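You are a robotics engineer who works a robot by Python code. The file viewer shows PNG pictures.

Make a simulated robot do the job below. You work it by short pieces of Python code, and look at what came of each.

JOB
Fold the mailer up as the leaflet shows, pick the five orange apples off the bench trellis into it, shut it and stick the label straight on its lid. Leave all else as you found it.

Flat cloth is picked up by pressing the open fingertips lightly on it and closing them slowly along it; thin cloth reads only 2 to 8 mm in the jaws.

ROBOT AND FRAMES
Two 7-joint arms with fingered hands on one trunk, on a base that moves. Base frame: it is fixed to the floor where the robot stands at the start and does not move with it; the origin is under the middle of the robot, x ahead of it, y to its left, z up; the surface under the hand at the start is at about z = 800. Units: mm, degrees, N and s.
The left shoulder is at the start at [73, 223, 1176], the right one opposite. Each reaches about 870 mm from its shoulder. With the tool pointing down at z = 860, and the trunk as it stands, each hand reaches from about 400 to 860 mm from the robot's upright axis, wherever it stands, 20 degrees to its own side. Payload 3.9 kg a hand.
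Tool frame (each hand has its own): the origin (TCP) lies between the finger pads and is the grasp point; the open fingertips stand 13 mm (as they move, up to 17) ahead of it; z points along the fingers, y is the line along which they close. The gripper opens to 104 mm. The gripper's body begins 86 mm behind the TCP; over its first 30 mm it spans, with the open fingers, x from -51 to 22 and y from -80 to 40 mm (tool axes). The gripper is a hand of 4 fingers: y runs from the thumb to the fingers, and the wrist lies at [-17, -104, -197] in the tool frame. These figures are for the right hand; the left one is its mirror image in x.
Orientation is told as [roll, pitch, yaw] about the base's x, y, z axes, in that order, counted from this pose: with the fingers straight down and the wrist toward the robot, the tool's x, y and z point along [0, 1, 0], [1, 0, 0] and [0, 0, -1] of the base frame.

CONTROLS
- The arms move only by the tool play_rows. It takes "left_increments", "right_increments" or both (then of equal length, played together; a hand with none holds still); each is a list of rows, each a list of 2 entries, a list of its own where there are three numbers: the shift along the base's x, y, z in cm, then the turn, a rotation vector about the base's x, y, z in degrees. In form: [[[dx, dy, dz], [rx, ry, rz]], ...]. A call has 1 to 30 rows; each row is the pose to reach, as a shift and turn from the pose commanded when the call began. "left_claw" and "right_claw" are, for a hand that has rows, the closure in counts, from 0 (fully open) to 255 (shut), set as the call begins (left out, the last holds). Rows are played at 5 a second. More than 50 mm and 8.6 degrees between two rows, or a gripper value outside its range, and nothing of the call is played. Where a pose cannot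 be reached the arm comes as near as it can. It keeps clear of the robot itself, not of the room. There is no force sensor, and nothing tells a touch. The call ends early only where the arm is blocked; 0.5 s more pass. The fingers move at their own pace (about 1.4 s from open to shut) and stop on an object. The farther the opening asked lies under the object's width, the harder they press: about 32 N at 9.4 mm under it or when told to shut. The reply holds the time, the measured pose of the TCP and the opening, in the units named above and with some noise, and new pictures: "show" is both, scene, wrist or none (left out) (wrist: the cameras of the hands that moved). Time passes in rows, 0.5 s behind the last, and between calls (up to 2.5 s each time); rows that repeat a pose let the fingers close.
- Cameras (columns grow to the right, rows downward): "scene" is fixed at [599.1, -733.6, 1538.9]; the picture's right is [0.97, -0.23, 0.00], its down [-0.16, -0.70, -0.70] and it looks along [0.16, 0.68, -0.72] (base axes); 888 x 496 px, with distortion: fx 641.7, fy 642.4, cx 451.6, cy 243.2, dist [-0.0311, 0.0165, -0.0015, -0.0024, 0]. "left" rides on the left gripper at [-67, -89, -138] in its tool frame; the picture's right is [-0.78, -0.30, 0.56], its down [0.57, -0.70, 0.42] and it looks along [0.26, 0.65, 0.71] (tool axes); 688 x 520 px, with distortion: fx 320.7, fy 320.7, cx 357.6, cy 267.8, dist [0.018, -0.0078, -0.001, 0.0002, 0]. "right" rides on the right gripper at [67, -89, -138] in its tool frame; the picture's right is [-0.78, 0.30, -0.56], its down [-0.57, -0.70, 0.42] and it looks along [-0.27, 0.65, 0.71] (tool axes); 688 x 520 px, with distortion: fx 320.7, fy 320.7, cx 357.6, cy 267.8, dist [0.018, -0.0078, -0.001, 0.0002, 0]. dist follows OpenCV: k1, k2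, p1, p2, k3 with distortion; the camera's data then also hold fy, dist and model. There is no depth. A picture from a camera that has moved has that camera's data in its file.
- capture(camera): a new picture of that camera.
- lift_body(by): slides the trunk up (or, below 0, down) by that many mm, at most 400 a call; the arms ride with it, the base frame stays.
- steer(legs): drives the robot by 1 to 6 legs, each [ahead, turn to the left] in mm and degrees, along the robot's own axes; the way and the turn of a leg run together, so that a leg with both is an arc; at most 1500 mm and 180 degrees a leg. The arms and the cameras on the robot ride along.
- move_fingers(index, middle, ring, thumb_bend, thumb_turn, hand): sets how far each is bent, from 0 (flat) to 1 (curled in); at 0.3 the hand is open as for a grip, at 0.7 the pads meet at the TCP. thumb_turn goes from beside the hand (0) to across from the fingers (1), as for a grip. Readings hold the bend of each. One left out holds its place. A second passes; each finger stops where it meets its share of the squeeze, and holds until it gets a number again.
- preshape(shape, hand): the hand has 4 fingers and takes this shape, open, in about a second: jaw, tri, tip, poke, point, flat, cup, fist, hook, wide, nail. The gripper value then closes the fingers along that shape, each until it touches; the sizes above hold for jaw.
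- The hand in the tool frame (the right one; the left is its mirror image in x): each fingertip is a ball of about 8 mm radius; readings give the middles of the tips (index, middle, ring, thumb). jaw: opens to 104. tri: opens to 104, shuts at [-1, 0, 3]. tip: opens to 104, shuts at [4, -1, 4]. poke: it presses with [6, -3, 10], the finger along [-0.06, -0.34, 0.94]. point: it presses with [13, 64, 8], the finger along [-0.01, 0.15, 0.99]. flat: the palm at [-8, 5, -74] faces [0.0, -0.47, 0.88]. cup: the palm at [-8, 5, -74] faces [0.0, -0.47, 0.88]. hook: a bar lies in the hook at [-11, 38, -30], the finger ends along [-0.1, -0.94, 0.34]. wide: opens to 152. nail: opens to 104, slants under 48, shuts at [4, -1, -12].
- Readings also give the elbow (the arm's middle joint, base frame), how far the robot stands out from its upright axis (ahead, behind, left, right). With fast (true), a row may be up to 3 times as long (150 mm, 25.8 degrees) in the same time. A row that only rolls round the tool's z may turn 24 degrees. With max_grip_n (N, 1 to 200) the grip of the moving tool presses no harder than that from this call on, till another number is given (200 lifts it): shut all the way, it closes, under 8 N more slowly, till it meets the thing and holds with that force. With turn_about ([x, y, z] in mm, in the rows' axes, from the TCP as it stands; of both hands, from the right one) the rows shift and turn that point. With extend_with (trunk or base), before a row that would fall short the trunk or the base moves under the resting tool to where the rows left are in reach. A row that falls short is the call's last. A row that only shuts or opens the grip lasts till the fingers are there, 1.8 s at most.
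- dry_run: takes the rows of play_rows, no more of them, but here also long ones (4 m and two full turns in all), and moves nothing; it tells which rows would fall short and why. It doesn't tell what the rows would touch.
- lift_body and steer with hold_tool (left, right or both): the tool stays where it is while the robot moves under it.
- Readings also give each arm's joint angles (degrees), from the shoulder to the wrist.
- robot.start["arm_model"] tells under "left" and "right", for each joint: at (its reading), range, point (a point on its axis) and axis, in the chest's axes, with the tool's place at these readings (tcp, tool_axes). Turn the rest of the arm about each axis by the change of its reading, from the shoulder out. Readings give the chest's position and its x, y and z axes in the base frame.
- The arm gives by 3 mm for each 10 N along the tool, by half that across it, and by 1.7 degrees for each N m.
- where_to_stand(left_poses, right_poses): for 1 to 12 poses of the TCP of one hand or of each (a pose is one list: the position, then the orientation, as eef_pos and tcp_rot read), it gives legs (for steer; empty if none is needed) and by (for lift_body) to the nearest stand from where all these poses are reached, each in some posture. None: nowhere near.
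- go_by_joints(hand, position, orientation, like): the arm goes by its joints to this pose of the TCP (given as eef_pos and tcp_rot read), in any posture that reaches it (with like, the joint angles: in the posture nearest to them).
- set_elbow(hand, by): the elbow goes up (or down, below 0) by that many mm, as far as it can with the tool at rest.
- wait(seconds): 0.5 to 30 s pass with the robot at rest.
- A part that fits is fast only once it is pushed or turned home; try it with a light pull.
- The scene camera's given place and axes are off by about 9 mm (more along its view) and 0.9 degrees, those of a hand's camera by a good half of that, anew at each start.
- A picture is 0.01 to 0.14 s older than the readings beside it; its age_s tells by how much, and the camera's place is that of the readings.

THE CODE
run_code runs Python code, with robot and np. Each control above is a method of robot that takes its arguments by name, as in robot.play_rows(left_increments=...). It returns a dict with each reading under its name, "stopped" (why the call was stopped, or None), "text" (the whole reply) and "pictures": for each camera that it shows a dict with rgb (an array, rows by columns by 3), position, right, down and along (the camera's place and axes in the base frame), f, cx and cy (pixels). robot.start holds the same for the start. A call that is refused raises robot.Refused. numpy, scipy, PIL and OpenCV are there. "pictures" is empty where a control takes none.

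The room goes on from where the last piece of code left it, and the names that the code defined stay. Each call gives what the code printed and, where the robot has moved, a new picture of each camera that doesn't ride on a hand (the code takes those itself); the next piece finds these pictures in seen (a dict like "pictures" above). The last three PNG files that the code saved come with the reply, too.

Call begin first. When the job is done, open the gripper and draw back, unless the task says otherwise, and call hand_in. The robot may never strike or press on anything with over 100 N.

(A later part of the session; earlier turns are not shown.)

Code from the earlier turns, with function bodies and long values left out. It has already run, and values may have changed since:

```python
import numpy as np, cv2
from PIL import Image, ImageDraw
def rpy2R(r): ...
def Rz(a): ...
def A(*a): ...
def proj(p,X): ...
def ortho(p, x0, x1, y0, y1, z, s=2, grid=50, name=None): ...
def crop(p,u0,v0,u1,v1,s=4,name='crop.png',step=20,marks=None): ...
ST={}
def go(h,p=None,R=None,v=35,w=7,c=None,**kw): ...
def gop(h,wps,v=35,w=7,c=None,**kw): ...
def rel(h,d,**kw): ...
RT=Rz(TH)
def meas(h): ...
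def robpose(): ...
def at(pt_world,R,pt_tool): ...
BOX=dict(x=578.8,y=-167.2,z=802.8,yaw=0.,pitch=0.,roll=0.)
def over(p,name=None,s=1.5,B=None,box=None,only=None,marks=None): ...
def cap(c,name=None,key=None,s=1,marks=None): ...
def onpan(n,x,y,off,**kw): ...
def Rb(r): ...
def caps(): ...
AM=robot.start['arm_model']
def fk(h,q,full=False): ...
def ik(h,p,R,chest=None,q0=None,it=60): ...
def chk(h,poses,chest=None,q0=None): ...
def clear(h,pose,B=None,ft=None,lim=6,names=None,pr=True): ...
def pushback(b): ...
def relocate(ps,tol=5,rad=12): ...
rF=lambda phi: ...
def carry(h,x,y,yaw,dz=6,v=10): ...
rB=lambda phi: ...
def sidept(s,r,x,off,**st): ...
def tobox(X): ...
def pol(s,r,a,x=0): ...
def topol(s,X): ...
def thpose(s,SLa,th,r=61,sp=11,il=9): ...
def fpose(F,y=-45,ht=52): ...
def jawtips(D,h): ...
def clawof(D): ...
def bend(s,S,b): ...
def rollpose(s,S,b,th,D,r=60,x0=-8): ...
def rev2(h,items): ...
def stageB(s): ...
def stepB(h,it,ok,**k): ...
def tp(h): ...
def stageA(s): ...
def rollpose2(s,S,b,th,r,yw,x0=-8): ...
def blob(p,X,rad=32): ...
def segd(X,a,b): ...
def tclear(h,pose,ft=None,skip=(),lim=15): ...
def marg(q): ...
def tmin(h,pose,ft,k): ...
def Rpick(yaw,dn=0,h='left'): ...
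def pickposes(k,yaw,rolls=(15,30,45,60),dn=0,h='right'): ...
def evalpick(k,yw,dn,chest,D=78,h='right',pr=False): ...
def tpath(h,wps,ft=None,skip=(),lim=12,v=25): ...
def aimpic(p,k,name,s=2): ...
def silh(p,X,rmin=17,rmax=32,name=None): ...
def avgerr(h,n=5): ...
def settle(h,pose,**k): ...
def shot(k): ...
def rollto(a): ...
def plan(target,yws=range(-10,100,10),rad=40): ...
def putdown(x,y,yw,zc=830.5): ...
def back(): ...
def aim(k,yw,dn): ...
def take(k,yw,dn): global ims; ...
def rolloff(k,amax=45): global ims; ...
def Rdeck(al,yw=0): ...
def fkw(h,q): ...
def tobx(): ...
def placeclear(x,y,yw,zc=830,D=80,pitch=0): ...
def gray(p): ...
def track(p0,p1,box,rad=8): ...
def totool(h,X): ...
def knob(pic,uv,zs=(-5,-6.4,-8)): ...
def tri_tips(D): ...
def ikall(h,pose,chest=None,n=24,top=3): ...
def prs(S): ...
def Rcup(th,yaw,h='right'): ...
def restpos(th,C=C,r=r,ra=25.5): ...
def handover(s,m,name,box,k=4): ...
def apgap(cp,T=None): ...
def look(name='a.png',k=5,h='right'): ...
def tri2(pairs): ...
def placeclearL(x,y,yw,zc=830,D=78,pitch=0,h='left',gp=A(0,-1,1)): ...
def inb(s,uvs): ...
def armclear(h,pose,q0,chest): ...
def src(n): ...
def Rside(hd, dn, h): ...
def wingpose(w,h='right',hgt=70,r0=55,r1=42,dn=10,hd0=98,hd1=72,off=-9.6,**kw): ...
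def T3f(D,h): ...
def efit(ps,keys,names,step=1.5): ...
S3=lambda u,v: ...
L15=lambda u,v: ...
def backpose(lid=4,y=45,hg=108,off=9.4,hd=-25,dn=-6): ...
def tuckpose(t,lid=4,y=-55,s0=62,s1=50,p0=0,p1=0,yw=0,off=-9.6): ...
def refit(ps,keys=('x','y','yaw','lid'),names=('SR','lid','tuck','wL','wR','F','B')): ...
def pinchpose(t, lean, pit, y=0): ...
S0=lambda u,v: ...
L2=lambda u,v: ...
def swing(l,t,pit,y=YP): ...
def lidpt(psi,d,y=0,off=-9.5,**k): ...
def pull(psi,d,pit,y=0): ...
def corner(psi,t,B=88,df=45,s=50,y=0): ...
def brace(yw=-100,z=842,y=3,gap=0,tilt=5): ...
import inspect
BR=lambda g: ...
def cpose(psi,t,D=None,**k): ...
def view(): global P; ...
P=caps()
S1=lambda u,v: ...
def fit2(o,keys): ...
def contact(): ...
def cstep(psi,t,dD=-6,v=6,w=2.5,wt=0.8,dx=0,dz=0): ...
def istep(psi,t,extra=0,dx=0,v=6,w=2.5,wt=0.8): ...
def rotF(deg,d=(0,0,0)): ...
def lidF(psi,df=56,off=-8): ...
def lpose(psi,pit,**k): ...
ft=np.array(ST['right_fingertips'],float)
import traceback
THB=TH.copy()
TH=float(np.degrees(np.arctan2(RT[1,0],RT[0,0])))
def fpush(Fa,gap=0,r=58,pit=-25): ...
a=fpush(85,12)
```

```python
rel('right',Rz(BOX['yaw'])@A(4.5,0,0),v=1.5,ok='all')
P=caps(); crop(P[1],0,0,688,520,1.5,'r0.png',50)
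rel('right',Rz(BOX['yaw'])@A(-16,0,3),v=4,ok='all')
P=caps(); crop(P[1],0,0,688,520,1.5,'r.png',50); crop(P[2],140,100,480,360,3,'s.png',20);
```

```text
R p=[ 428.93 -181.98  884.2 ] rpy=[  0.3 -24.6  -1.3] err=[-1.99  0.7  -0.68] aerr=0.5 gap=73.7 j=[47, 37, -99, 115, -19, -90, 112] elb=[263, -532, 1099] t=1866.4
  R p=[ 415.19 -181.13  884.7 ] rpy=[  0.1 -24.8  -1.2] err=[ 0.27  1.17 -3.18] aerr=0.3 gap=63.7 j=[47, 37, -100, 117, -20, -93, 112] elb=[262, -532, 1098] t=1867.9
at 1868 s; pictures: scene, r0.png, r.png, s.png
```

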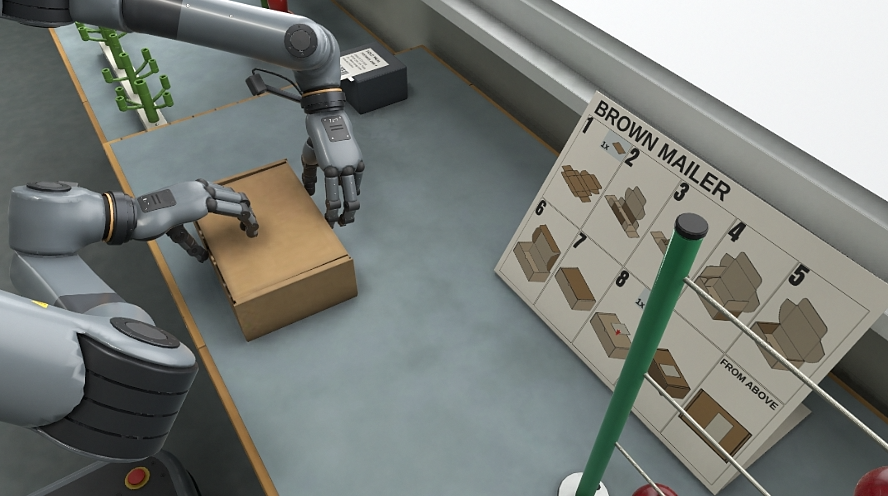

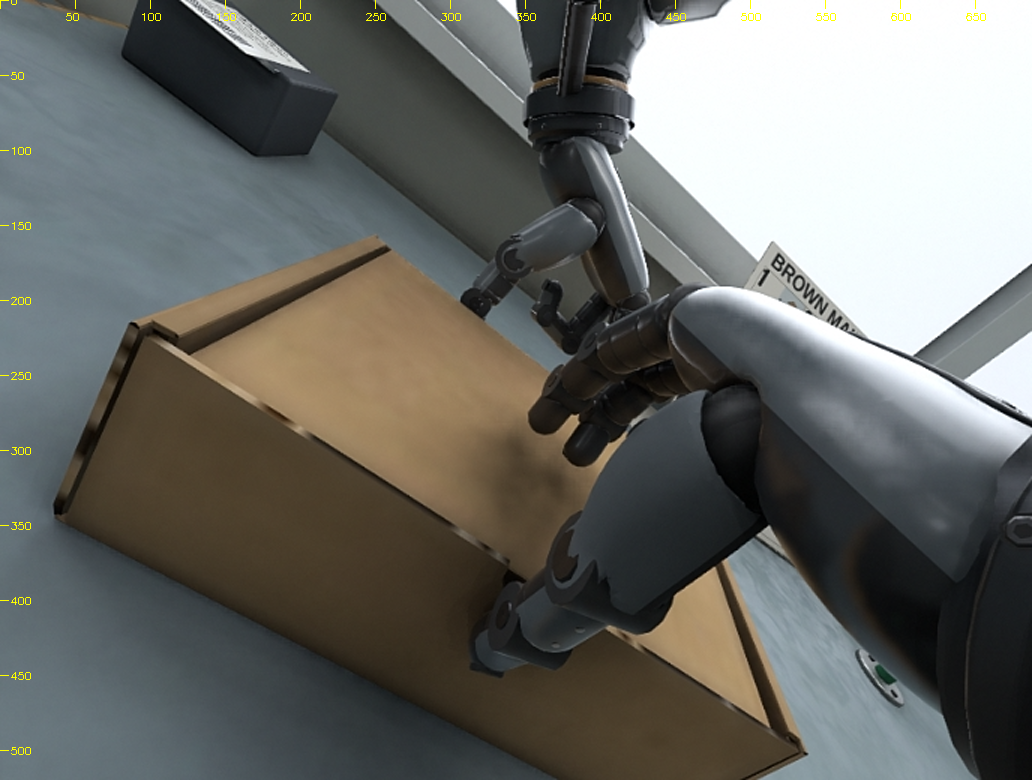

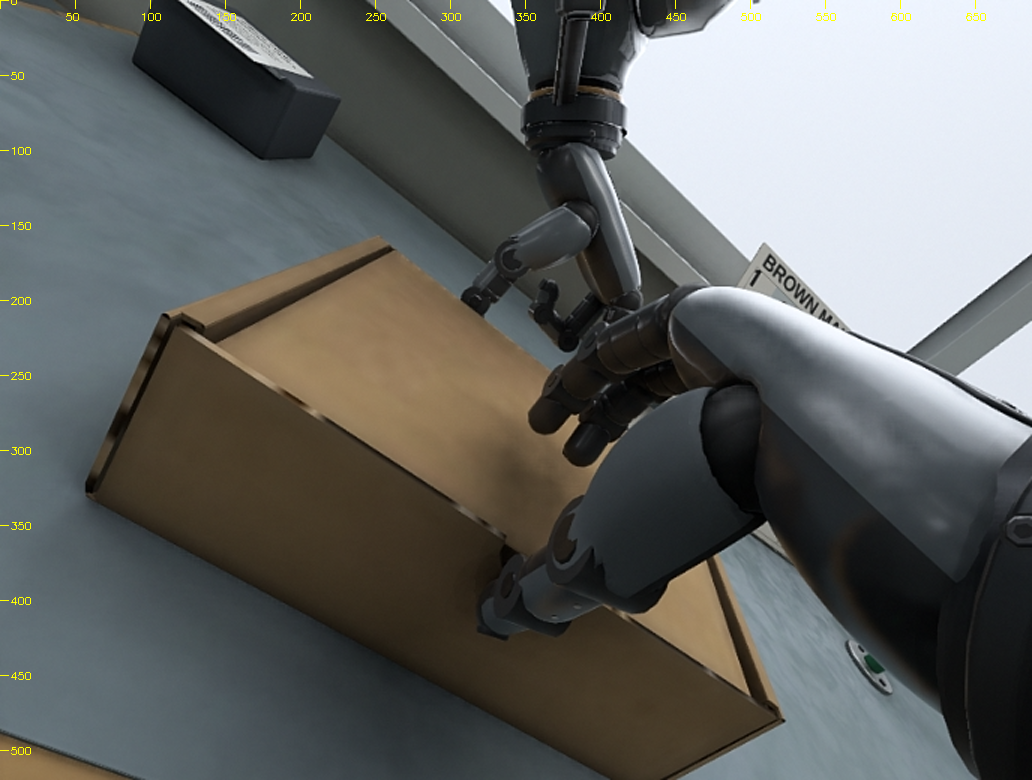

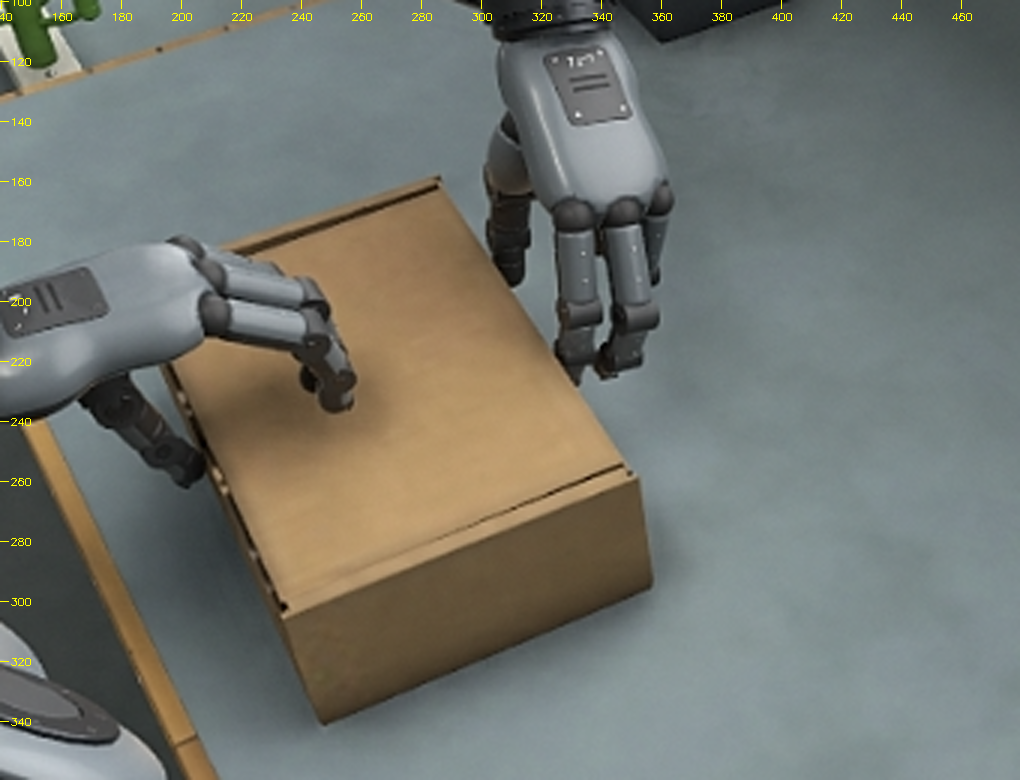

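```python
print(ST['right_fingertips'])
rel('right',Rz(BOX['yaw'])@A(-18,0,6),v=5,ok='all')
go('left',*BR(14),ok='all',v=5)
rel('right',(-5,0,70),v=20,ok='all')
rel('left',(0,10,80),v=25,ok='all')
P=caps(); crop(P[1],0,0,688,520,1.5,'r.png',50); crop(P[2],140,100,480,360,3,'s.png',20); crop(P[0],0,0,688,520,1.5,'l.png',50);
```

```text
[[9.8, 34.0, 3.6], [-11.0, 32.5, 3.9], [-32.9, 35.0, 1.0], [-1.3, -43.1, 5.5]]
  R p=[ 396.8  -181.35  893.1 ] rpy=[  0.2 -24.8  -1.2] err=[-0.12  0.52 -0.78] aerr=0.4 gap=76.4 j=[46, 36, -100, 120, -22, -96, 112] elb=[256, -530, 1093] t=1869.2
  L p=[ 580.05 -176.11  863.2 ] rpy=[-14.3   1.1 -87.6] err=[-1.27 -0.61 -0.39] aerr=0.4 gap=65.7 j=[66, 20, -64, 45, 109, -69, -59] elb=[335, 56, 1167] t=1870.1
  R p=[ 391.1  -179.49  963.  ] rpy=[  0.2 -24.8  -1.2] err=[-0.83  2.38 -0.88] aerr=0.4 gap=76.5 j=[48, 38, -96, 130, -17, -103, 105] elb=[268, -540, 1112] t=1871.5
  L p=[ 581.1  -164.15  943.9 ] rpy=[-14.2   1.1 -87.6] err=[-0.21  1.35  0.31] aerr=0.3 gap=65.7 j=[69, 31, -64, 61, 112, -72, -49] elb=[333, 98, 1199] t=1872.7
at 1873 s; pictures: scene, r.png, s.png, l.png
```

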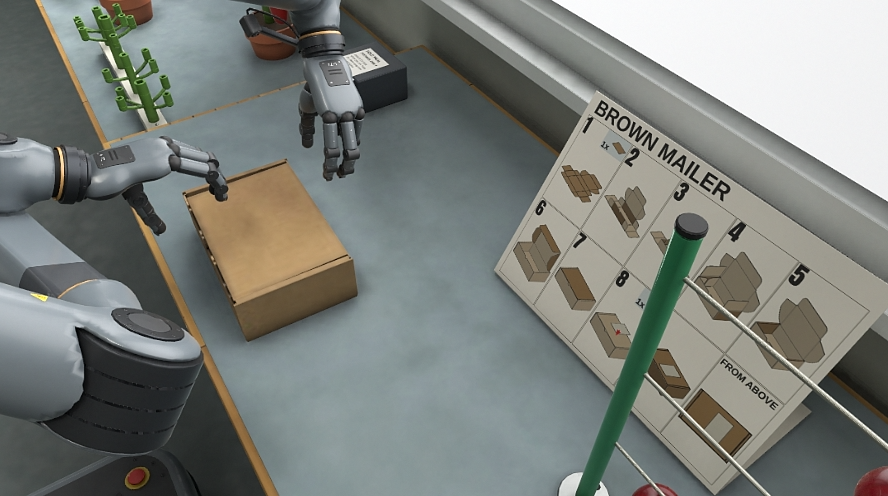

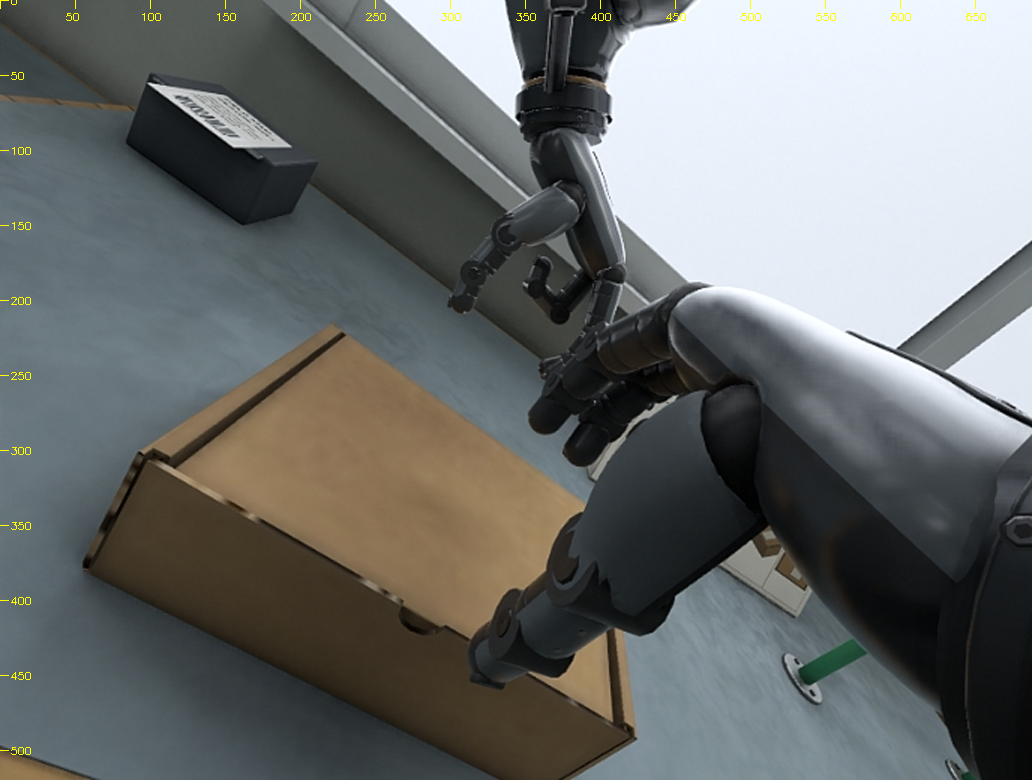

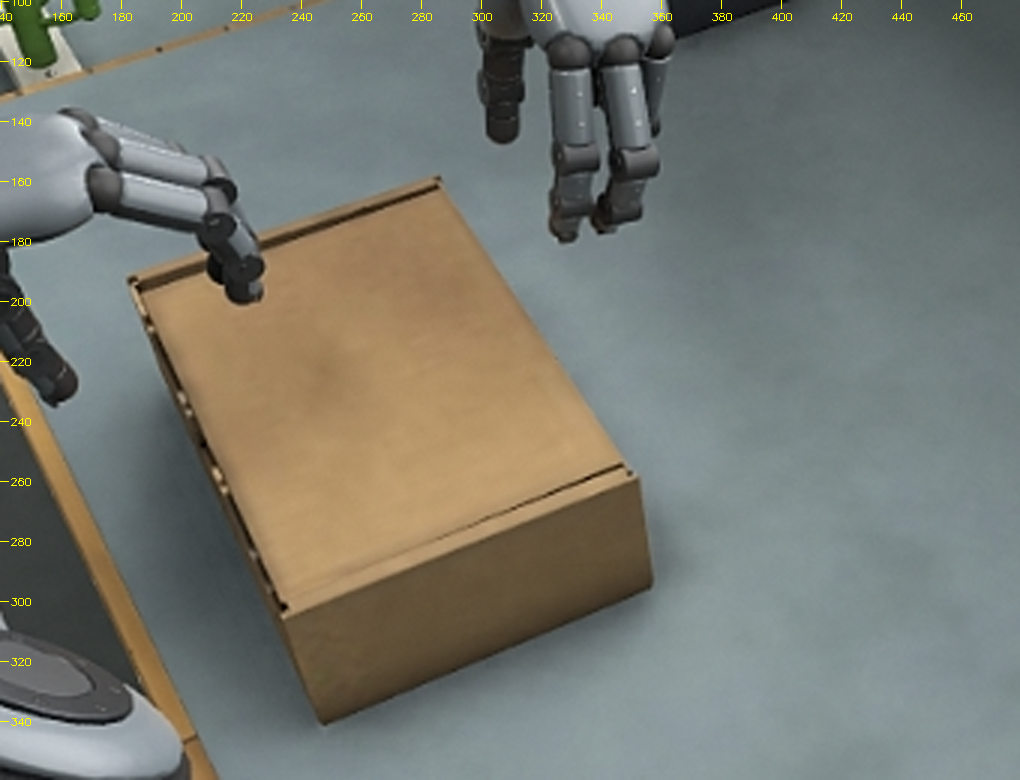

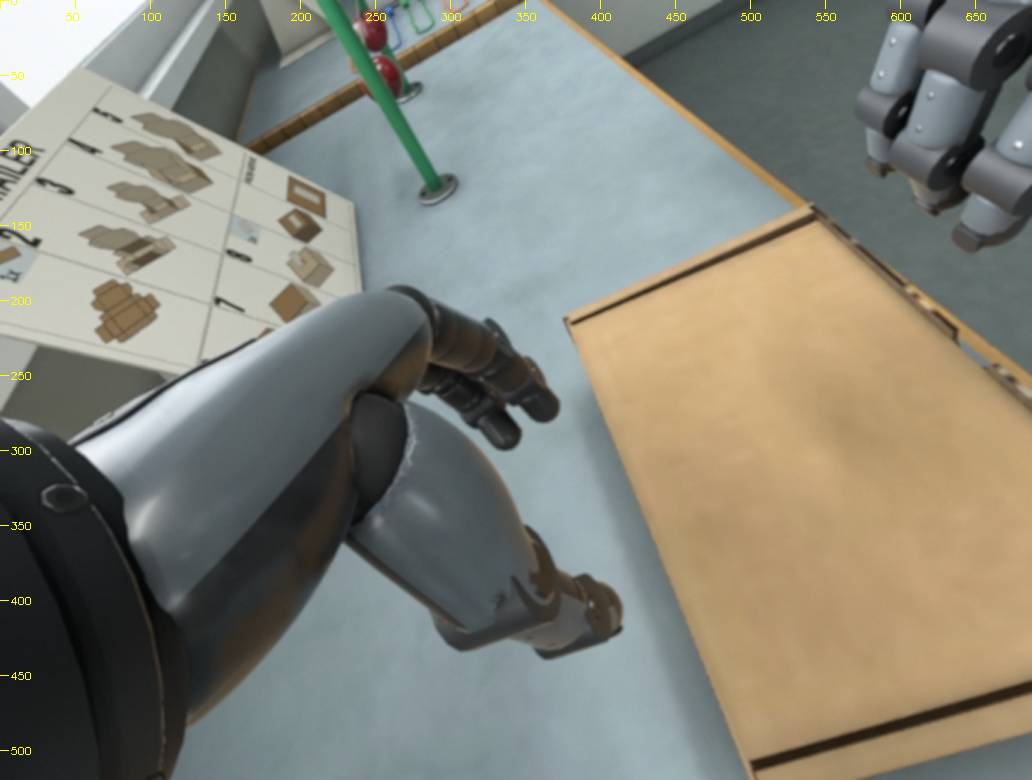

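```python
BOX.update(F=90,tuck=90)
obs=[(P[2],'SR',(-83,-126),S1(323,724)),(P[2],'SR',(83,-126),S1(652,585)),(P[2],'SR',(83,-204),S1(638,476)),(P[2],'SR',(-83,-204),S1(285,618)),(P[2],'SL',(83,204),S1(439,177)),(P[2],'SL',(-83,204),S1(129,279)),
(P[2],'lid',(159.6,-114.8),S1(622,466)),(P[2],'lid',(159.6,114.8),S1(439,187)),
(P[0],'SR',(83,-204),L15(565,318)),(P[0],'SR',(-83,-204),L15(810,203)),(P[0],'lid',(159.6,114.8),L15(752,762)),(P[0],'lid',(159.6,-114.8),L15(572,326)),(P[0],'lid',(318.2,-114.8),L15(818,219)),
(P[1],'SL',(83,204),L15(332,324)),(P[1],'SL',(-83,204),L15(140,452)),(P[1],'SL',(-83,126),L15(84,568)),(P[1],'lid',(159.6,114.8),L15(346,337)),(P[1],'SR',(-83,-204),L15(636,738))]
fit2(obs,['x','y','yaw','B','lid'])
over(P[1],'r.png',1.5); over(P[0],'l.png',1.5)
crop(P[1],70,30,230,160,6,'c.png',20);
```

```text
fit {'x': 472.1, 'y': -184.1, 'yaw': -2.8, 'B': 92.9, 'lid': 87.6} res [-1.  -1.3  0.1 -1.4 -0.2 -1.7 -1.2 -2.1  1.  -0.4 -0.1 -0.7 -1.7 -1.  -0.1  1.2 -3.3  1.3  0.7  1.9 -2.2 -3.6  0.4  0.8 -0.3 -0.   1.2  0.8  0.5  2.1 -2.2
  2.  -2.3  0.7 -5.  -0.6]
psi -0.5 tuck tip [-79.5   0.  804.6] F top [-80.1   0.  880. ]
at 1873 s; pictures: r.png, l.png, c.png
```

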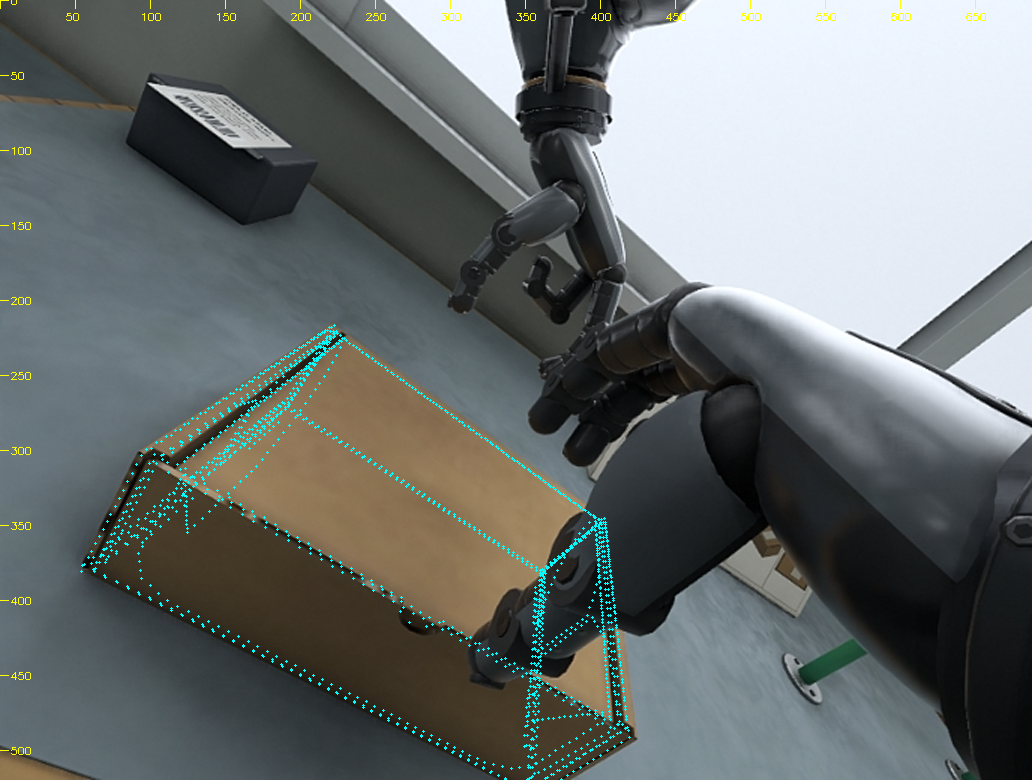

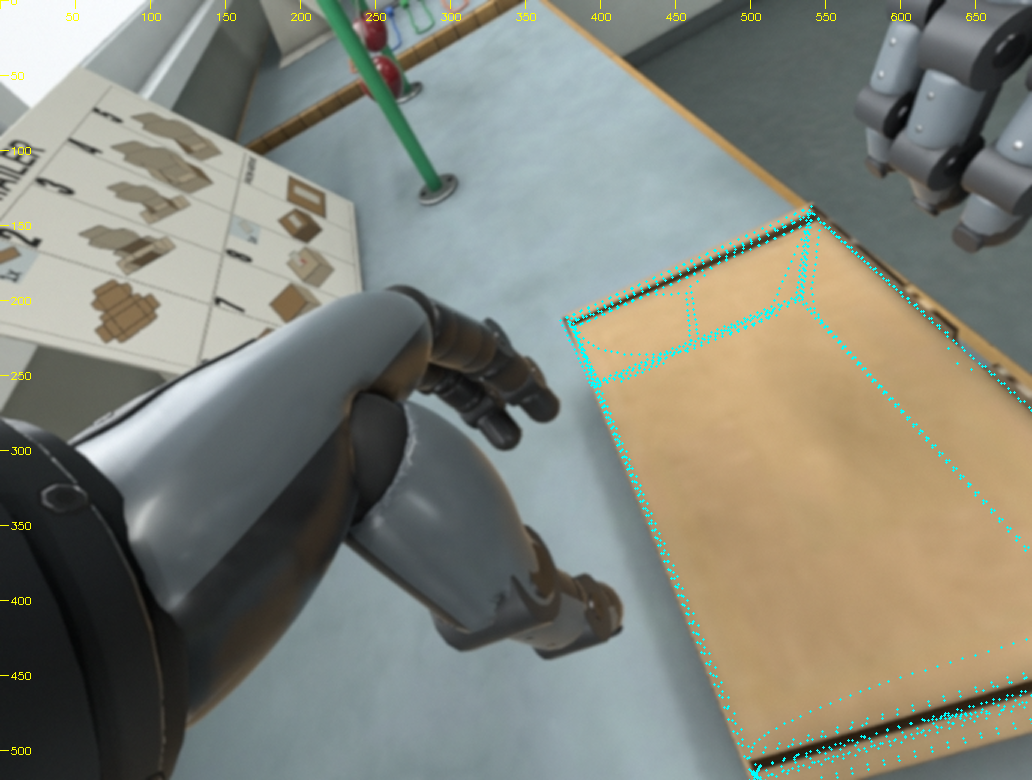

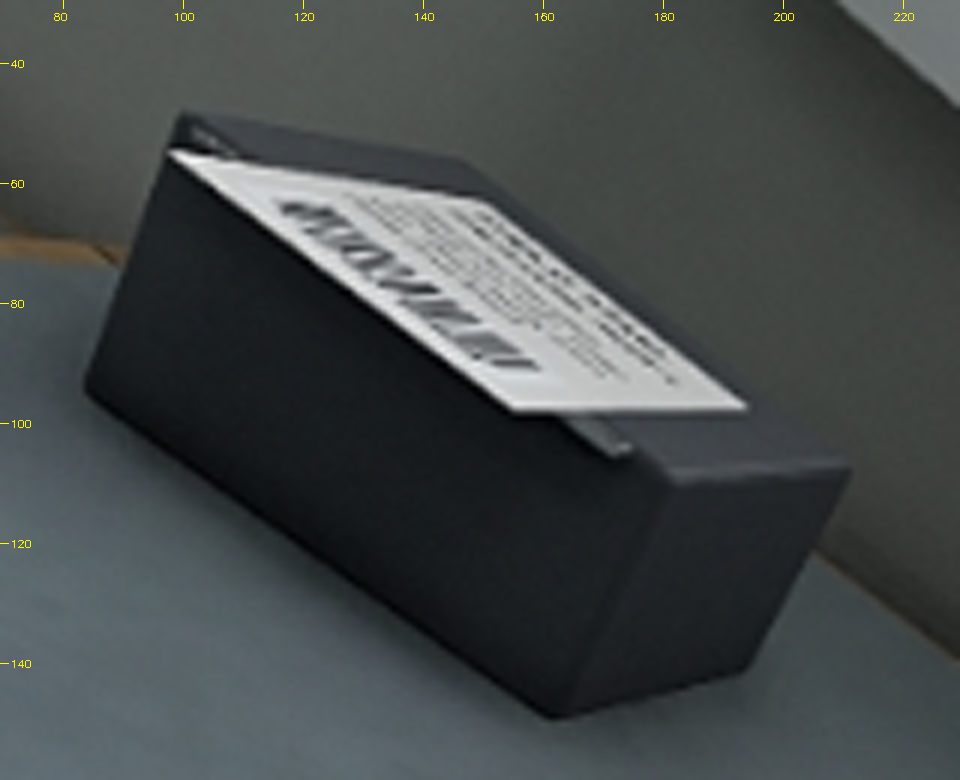

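```python
C6=lambda u,v:(u/6-.5+70+.083,v/6-.5+30+.083)
lab={'FL':(C6(167,151),S0(536,191)),'FR':(C6(512,412),S0(588,245)),'BR':(C6(748,409),S0(747,192)),'BL':(C6(472,199),S0(692,144))}
dsp={'tFR':(C6(672,476),S0(645,247)),'tBR':(C6(851,467),S0(801,198)),'bFR':(C6(553,720),S0(664,341)),'bBR':(C6(747,672),S0(802,293)),'bFL':(C6(84,390),S0(580,258)),'tBL':(C6(462,160),S0(700,127))}
LB={}
for k,(a,b) in {**lab,**dsp}.items():
    X,e=tri2([(P[1],a),(P[2],b)]); LB[k]=X; print(k,np.round(X,1),e)
print([round(float(np.linalg.norm(LB[a]-LB[b])),1) for a,b in (('FL','FR'),('FR','BR'),('BR','BL'),('BL','FL'))])
```

```text
FL [733.  185.9 875.7] [0.7, 0.7]
FR [732.3 109.1 875.8] [0.5, 0.5]
BR [846.9 110.3 876.7] [0.1, 0.1]
BL [848.9 189.2 874.3] [0.9, 0.9]
tFR [760.5  86.6 876.9] [0.6, 0.6]
tBR [875.7  90.7 873.4] [0.3, 0.3]
bFR [768.5  89.5 802.4] [0.0, 0.0]
bBR [872.7  88.7 803.5] [0.0, 0.0]
bFL [765.4 205.5 803.9] [0.4, 0.4]
tBL [861.9 201.2 877.4] [0.7, 0.7]
[76.8, 114.6, 78.9, 116.0]
at 1873 s; pictures: none, as the robot has not moved
```

```python
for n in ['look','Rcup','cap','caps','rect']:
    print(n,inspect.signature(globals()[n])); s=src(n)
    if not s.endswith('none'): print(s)
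print(AM['left']['range'],AM['right']['range'])
pl=(A(590,90,960),rpy2R([0,-15,-25])); pr=(A(520,-520,980),rpy2R([0,-30,10]))
chk('left',[pl]); chk('right',[pr])
```

```text
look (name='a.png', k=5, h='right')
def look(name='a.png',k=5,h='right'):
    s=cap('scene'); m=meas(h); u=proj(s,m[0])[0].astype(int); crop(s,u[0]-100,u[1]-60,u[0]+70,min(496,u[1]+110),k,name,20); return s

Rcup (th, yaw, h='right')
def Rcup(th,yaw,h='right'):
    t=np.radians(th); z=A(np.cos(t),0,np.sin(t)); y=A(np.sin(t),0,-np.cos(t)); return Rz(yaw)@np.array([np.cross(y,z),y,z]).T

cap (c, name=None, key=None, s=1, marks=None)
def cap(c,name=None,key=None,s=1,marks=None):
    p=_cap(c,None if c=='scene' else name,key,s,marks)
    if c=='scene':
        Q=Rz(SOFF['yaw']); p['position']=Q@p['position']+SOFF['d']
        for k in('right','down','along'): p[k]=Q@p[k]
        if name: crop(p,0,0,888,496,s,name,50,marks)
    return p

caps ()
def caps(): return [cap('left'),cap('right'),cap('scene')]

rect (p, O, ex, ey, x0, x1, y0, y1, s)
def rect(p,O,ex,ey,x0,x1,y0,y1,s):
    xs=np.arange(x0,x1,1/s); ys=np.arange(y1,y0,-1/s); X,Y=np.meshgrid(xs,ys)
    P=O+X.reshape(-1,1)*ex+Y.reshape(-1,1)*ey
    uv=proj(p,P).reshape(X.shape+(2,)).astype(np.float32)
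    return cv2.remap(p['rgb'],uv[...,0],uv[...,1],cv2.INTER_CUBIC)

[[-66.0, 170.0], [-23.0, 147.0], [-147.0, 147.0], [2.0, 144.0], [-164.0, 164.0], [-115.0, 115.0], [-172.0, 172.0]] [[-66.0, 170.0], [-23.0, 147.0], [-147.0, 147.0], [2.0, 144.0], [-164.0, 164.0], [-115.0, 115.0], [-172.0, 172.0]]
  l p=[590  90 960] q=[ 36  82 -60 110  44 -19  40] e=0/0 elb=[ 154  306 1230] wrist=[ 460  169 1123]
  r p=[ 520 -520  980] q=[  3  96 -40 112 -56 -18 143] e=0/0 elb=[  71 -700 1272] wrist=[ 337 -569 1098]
at 1873 s; pictures: none, as the robot has not moved
```

```python
def campic(h,pose):
    p0=P[0] if h=='left' else P[1]; m=MP[h]; Q=pose[1]@m[1].T
    q=dict(p0); q['position']=pose[0]+Q@(p0['position']-m[0])
    for k in('right','down','along'): q[k]=Q@p0[k]
    return q
P=caps(); MP={h:meas(h) for h in ('left','right')}
LC=np.mean([LB[k] for k in ('FL','FR','BR','BL')],0)
for pose in [(A(660,110,960),rpy2R([0,0,-20])),(A(680,60,950),rpy2R([0,10,-20])),(A(690,200,950),rpy2R([0,10,-20])),(A(690,230,950),rpy2R([0,0,-10]))]:
    q=campic('left',pose); print(np.round(q['position']),np.round(proj(q,np.array([LB[k] for k in ('FL','FR','BR','BL')]))).tolist()); chk('left',[pose])
# leaflet step 8 rough location
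s=P[2]
for pose in [(A(560,-600,960),rpy2R([0,-20,10])),(A(600,-560,940),rpy2R([0,-20,-20])),(A(600,-540,960),rpy2R([0,-10,-30]))]:
    q=campic('right',pose); print(np.round(q['position']),np.round(proj(q,np.array([A(755,-600,850),A(755,-760,850)]))).tolist()); chk('right',[pose])
```

```text
[ 553.   79. 1105.] [[318.0, 371.0], [371.0, 307.0], [313.0, 252.0], [272.0, 305.0]]
  l p=[660 110 960] q=[ 59  69 -71  88  75 -38  19] e=0/0 elb=[ 239  260 1240] wrist=[ 568  162 1157]
[ 598.   20. 1108.] [[281.0, 415.0], [333.0, 347.0], [268.0, 276.0], [228.0, 333.0]]
  l p=[680  60 950] q=[ 67  55 -74  75  79 -51  16] e=0/0 elb=[ 292  205 1232] wrist=[ 621   99 1162]
[ 608.  160. 1108.] [[385.0, 294.0], [443.0, 219.0], [352.0, 169.0], [307.0, 233.0]]
  l p=[690 200 950] q=[ 63  55 -64  55  90 -55 -11] e=0/0 elb=[ 285  212 1222] wrist=[ 631  239 1162]
[ 590.  180. 1095.] [[431.0, 280.0], [508.0, 210.0], [421.0, 156.0], [365.0, 214.0]]
  l p=[690 230 950] q=[ 58  65 -67  68  85 -39   5] e=0/0 elb=[ 247  252 1226] wrist=[ 590  265 1147]
[ 413. -556. 1062.] [[337.0, 290.0], [429.0, 369.0]]
  r p=[ 560 -600  960] q=[ 12  91 -45  98 -22  -1 109] e=0/0 elb=[  89 -698 1250] wrist=[ 400 -645 1109]
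[ 494. -448. 1042.] [[309.0, 271.0], [407.0, 313.0]]
  r p=[ 600 -560  940] q=[ 38  80 -70 106   3 -49 105] e=0/0 elb=[ 160 -678 1223] wrist=[ 439 -519 1089]
[ 533. -422. 1084.] [[311.0, 250.0], [406.0, 275.0]]
  r p=[ 600 -540  960] q=[ 46  77 -69 109  25 -63  97] e=0/0 elb=[ 188 -666 1227] wrist=[ 473 -486 1135]
at 1873 s; pictures: none, as the robot has not moved
```

```python
gop('left',[(A(600,-40,1000),rpy2R([-5,-5,-65])),(A(650,140,1000),rpy2R([0,-5,-30])),(A(690,240,960),rpy2R([0,0,-10]))],v=35,w=7)
PL1=cap('left'); crop(PL1,0,0,688,520,1.5,'l.png',50,marks=np.array(list(LB.values())))
ortho(PL1,710,890,70,230,876,5,20,'o.png');
```

```text
L p=[689.31 240.44 959.2 ] rpy=[ -0.4   0.1 -10.3] err=[-0.69  0.44 -0.8 ] aerr=0.5 gap=65.9 j=[60, 66, -68, 67, 89, -40, 2] elb=[248, 251, 1233] t=1876.0
at 1876 s; pictures: scene, l.png, o.png
```

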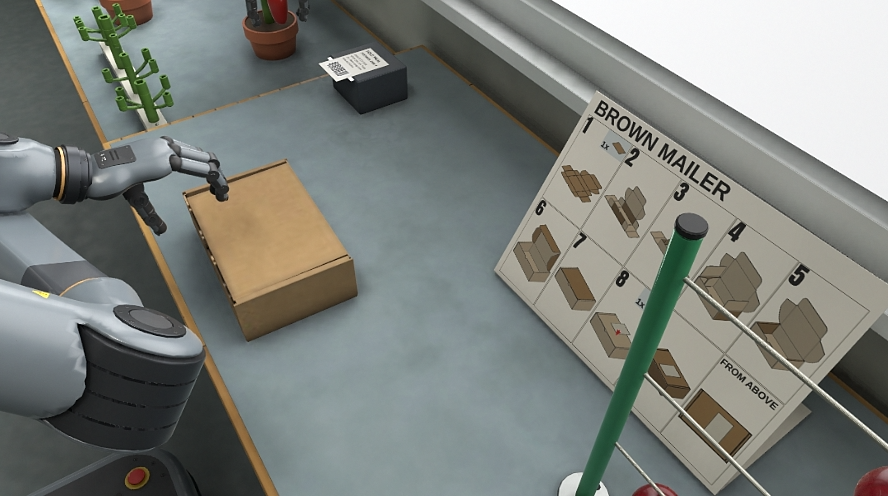

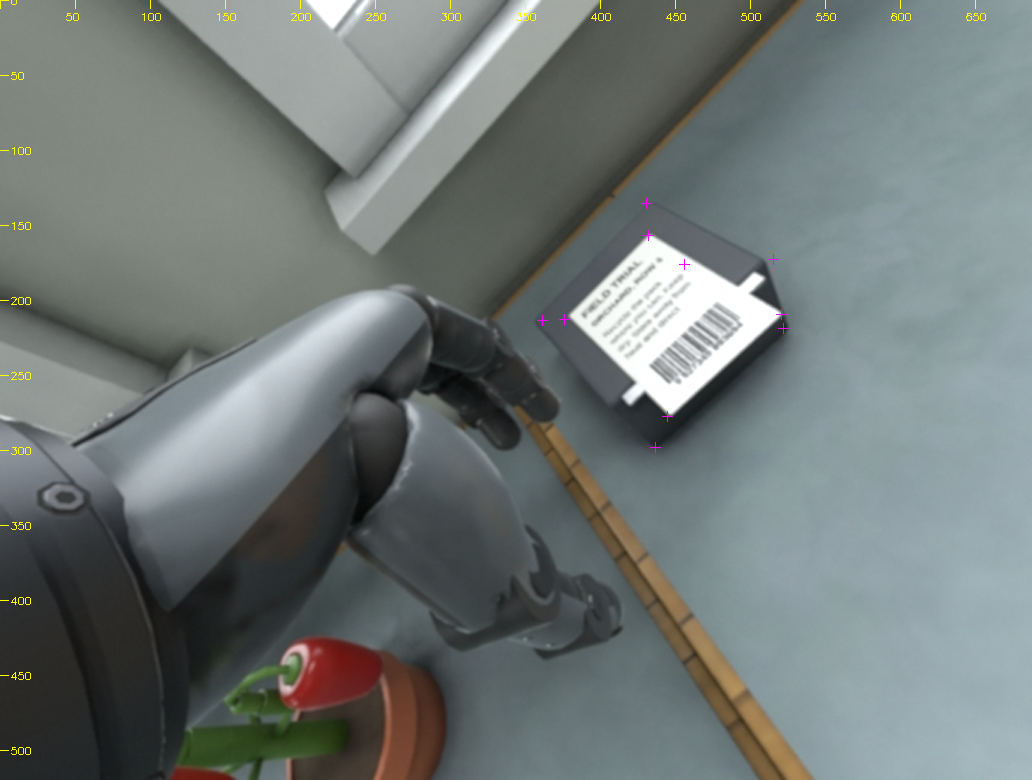

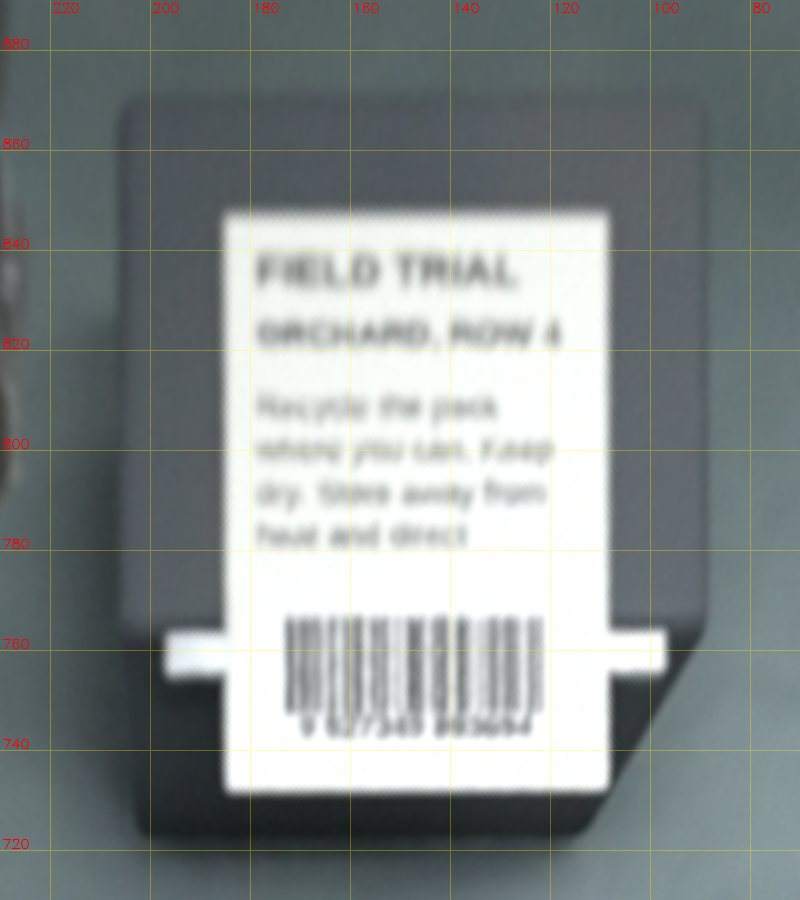

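```python
tg=np.array([A(760,-560,860),A(760,-660,850),A(760,-770,850)])
for pose in [(A(620,-580,880),rpy2R([0,-10,-50])),(A(620,-590,870),rpy2R([0,-20,-55])),(A(600,-600,860),rpy2R([0,-10,-45])),(A(640,-590,860),rpy2R([0,-10,-60]))]:
    q=campic('right',pose); print(np.round(q['position']),np.round(proj(q,tg)).tolist()); chk('right',[pose])
    q=campic('left',pose)
for pose in [(A(620,-480,880),rpy2R([0,-30,-20])),(A(640,-500,900),rpy2R([0,-30,-10]))]:
    q=campic('left',pose); print(np.round(q['position']),np.round(proj(q,tg)).tolist()); chk('left',[pose])
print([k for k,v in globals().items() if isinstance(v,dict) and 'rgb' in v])
import os; print(os.listdir('.'))
```

```text
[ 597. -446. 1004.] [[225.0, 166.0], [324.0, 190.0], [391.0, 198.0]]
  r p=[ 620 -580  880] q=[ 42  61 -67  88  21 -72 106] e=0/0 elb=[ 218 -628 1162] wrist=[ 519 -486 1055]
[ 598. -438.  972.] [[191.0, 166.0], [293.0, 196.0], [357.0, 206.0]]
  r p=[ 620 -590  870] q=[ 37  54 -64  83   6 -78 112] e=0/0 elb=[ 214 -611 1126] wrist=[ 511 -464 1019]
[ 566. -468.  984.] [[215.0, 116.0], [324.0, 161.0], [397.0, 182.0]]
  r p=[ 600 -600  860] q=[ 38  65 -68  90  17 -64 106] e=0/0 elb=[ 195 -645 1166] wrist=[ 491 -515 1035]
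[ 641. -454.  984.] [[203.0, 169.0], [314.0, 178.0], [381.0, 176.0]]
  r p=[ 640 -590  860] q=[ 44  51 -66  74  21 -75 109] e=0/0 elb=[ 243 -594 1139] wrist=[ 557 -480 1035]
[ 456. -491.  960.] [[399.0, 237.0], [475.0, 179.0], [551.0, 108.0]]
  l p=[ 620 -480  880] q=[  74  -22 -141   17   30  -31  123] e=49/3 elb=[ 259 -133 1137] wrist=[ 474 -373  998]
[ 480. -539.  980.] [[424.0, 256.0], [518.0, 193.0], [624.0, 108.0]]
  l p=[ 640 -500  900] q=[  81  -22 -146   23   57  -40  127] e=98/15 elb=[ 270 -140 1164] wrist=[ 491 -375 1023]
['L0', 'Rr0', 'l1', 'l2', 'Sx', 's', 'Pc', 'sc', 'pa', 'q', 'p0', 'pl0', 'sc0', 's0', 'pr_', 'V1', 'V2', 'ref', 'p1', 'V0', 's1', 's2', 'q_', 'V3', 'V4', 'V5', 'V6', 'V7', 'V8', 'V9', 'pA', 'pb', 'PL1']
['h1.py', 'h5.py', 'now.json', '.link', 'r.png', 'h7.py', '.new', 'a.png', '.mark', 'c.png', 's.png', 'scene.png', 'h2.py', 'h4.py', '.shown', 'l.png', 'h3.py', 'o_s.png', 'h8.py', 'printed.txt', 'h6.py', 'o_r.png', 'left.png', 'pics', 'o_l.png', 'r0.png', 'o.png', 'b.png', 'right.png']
at 1876 s; pictures: none, as the robot has not moved
```

```python
print(os.listdir('pics')[:50])
ims=[]
for k in ['L0','Rr0','l1','l2','pa','p0']:
    v=globals()[k]; print(k,np.round(v['position']),v['rgb'].shape); ims.append(cv2.resize(v['rgb'],(516,390)))
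Image.fromarray(np.vstack([np.hstack(ims[:3]),np.hstack(ims[3:])])).save('a.png')
```

```text
['1831_scene.json', '294_right.json', '813_left.json', '2301_scene.json', '986_left.png', '136_right.png', '321_left.json', '1673_scene.png', '1949_scene.png', '001_scene.png', '2443_right.png', '2776_left.png', '1658_scene.png', '1942_right.png', '558_scene.png', '2221_scene.json', '1886_scene.json', '1510_right.png', '1301_left.png', '2575_scene.json', '162_left.png', '1326_right.png', '511_scene.json', '2584_left.json', '1683_right.png', '1574_scene.png', '1055_scene.json', '2136_left.json', '577_scene.json', '1368_right.json', '1664_scene.json', '1922_right.json', '479_scene.png', '843_left.json', '871_scene.json', '1500_right.json', '557_scene.json', '2254_scene.png', '1054_scene.json', '747_scene.png', '1136_left.png', '610_left.json', '1350_scene.png', '168_left.png', '1384_scene.json', '505_scene.png', '2194_left.json', '2655_scene.json', '280_right.png', '1418_left.json']
L0 [ 354.  213. 1132.] (520, 688, 3)
Rr0 [ 364.  -77. 1097.] (520, 688, 3)
l1 [ 569. -263. 1120.] (520, 688, 3)
l2 [ 649. -217. 1100.] (520, 688, 3)
pa [  584. -1237.  1048.] (520, 688, 3)
p0 [ 357. -108. 1102.] (520, 688, 3)
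at 1876 s; pictures: a.png
```

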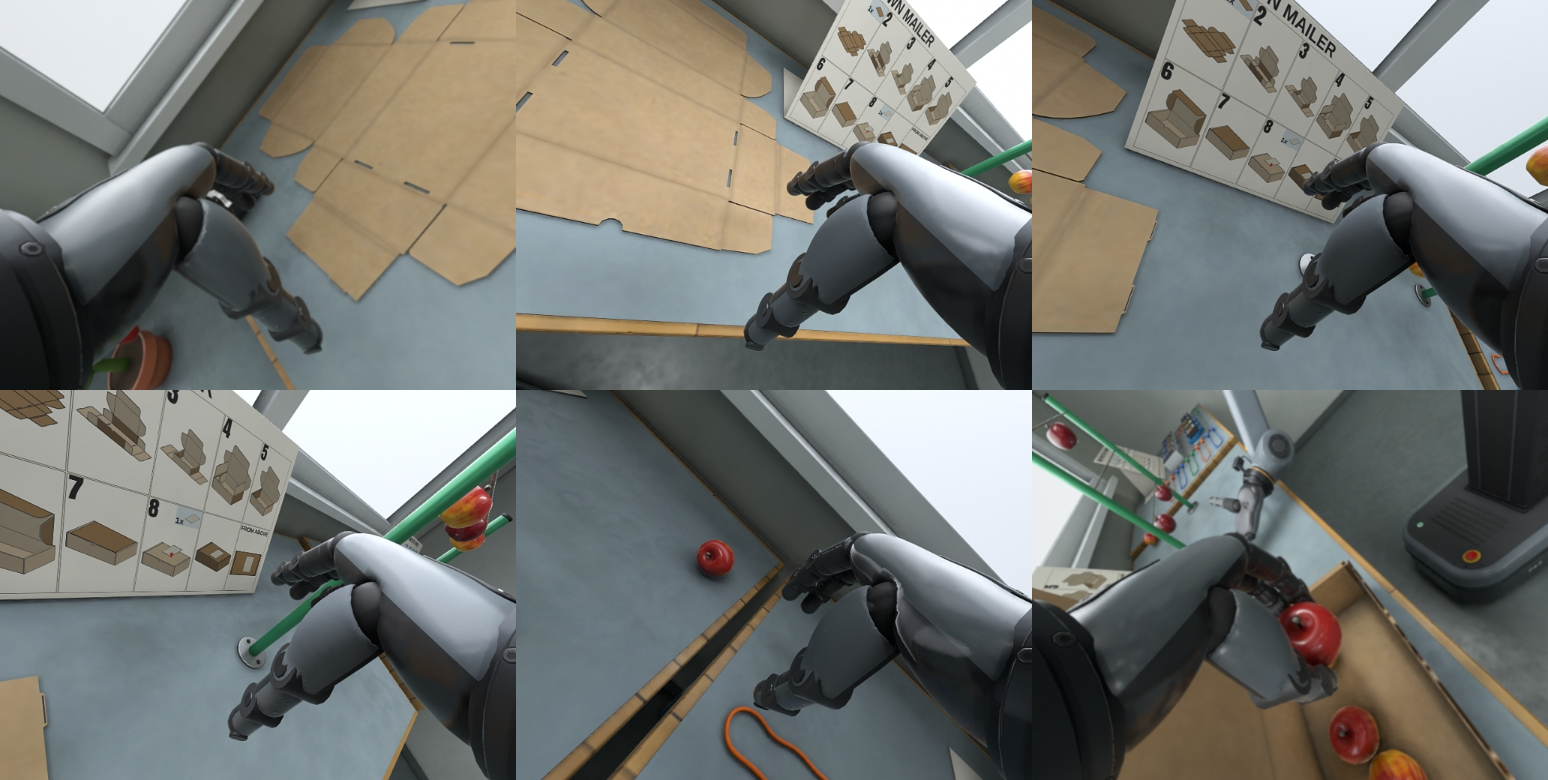

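```python
S_=[cap('scene') for i in range(6)]; sa=dict(S_[0]); sa['rgb']=np.mean([s['rgb'].astype(float) for s in S_],0).round().astype(np.uint8)
crop(sa,670,375,765,470,10,'a.png',10); crop(sa,580,270,710,410,7,'b.png',10);
```

```text
at 1876 s; pictures: a.png, b.png
```

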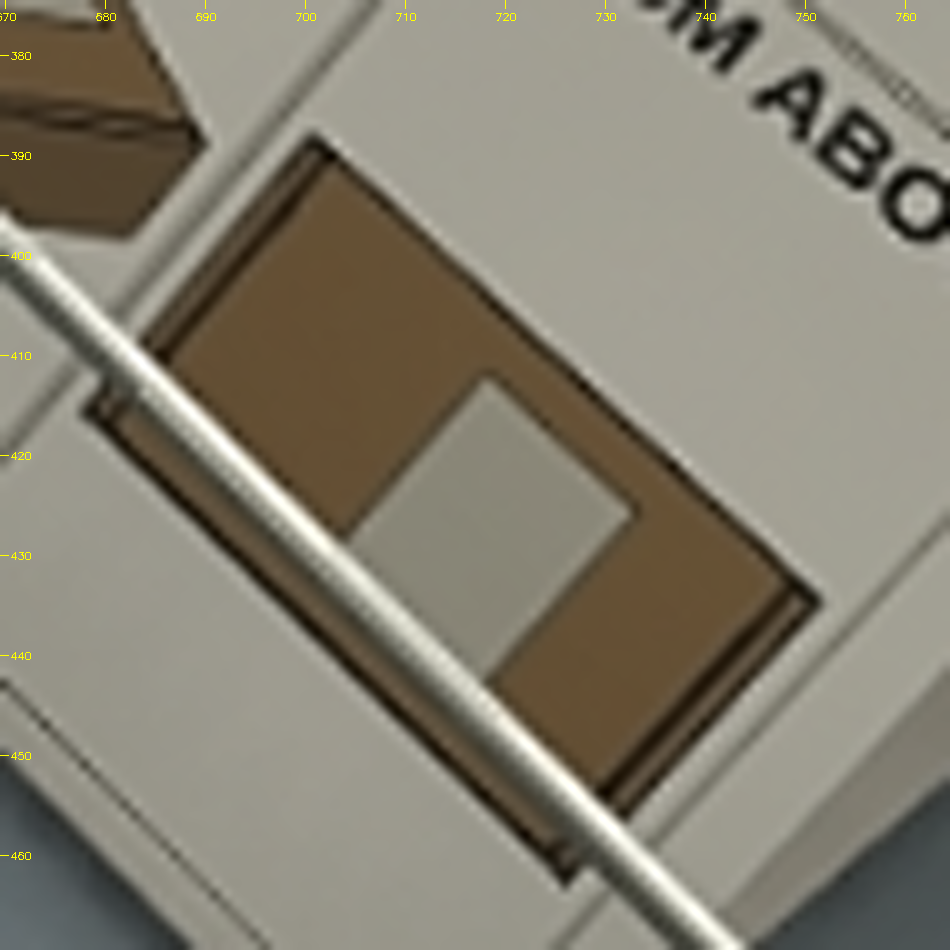

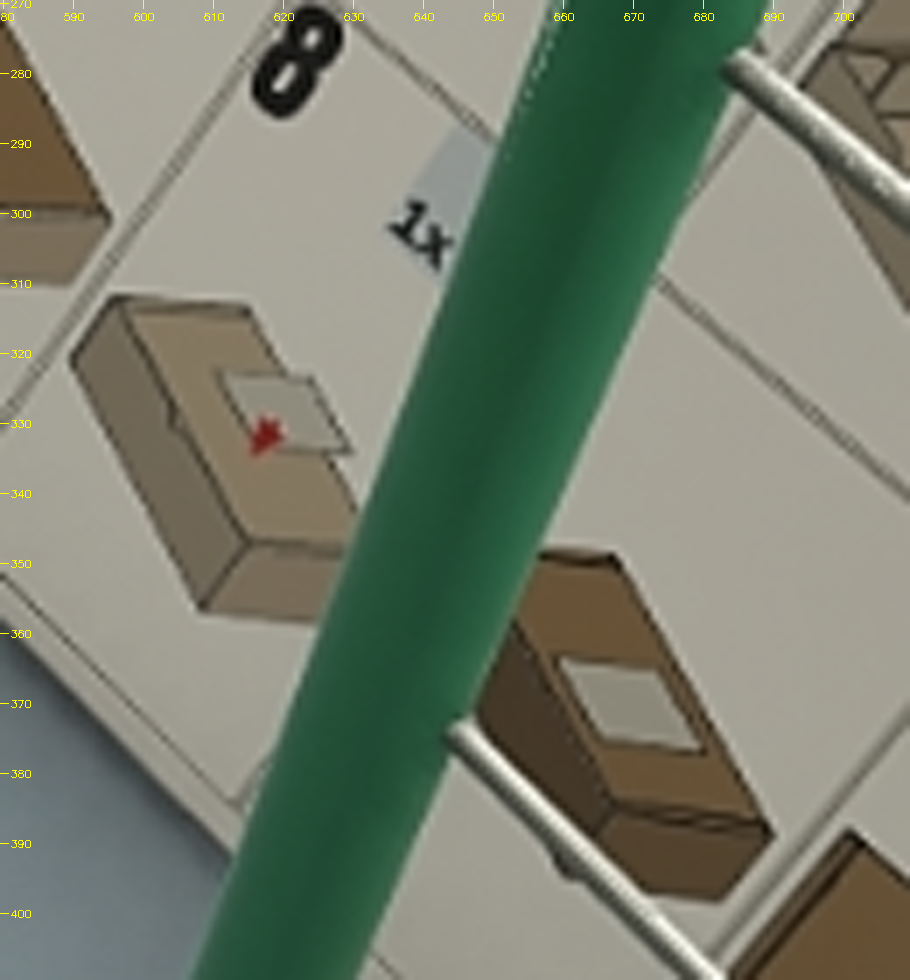

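```python
Hh=cv2.getPerspectiveTransform(np.float32([(312,134),(821,601),(567,886),(82,411)]),np.float32([(84.5,128.5),(84.5,-128.5),(-84.5,-128.5),(-84.5,128.5)]))
pts=np.float32([[(487,372),(637,512),(345,540),(485,680)]])
print(np.round(cv2.perspectiveTransform(pts,Hh)[0],1))
# the step-8 result drawing: top face corners and label corners
im=crop(sa,670,375,765,470,10,None,0)
M=np.array([[0,-3,450],[-3,0,300],[0,0,1.]])@Hh
Image.fromarray(cv2.warpPerspective(im,M,(900,600))).save('a.png')
```

```text
[[ 58.8  17.6]
 [ 58.4 -58.3]
 [-41.7  17.1]
 [-43.4 -56.8]]
at 1876 s; pictures: a.png
```

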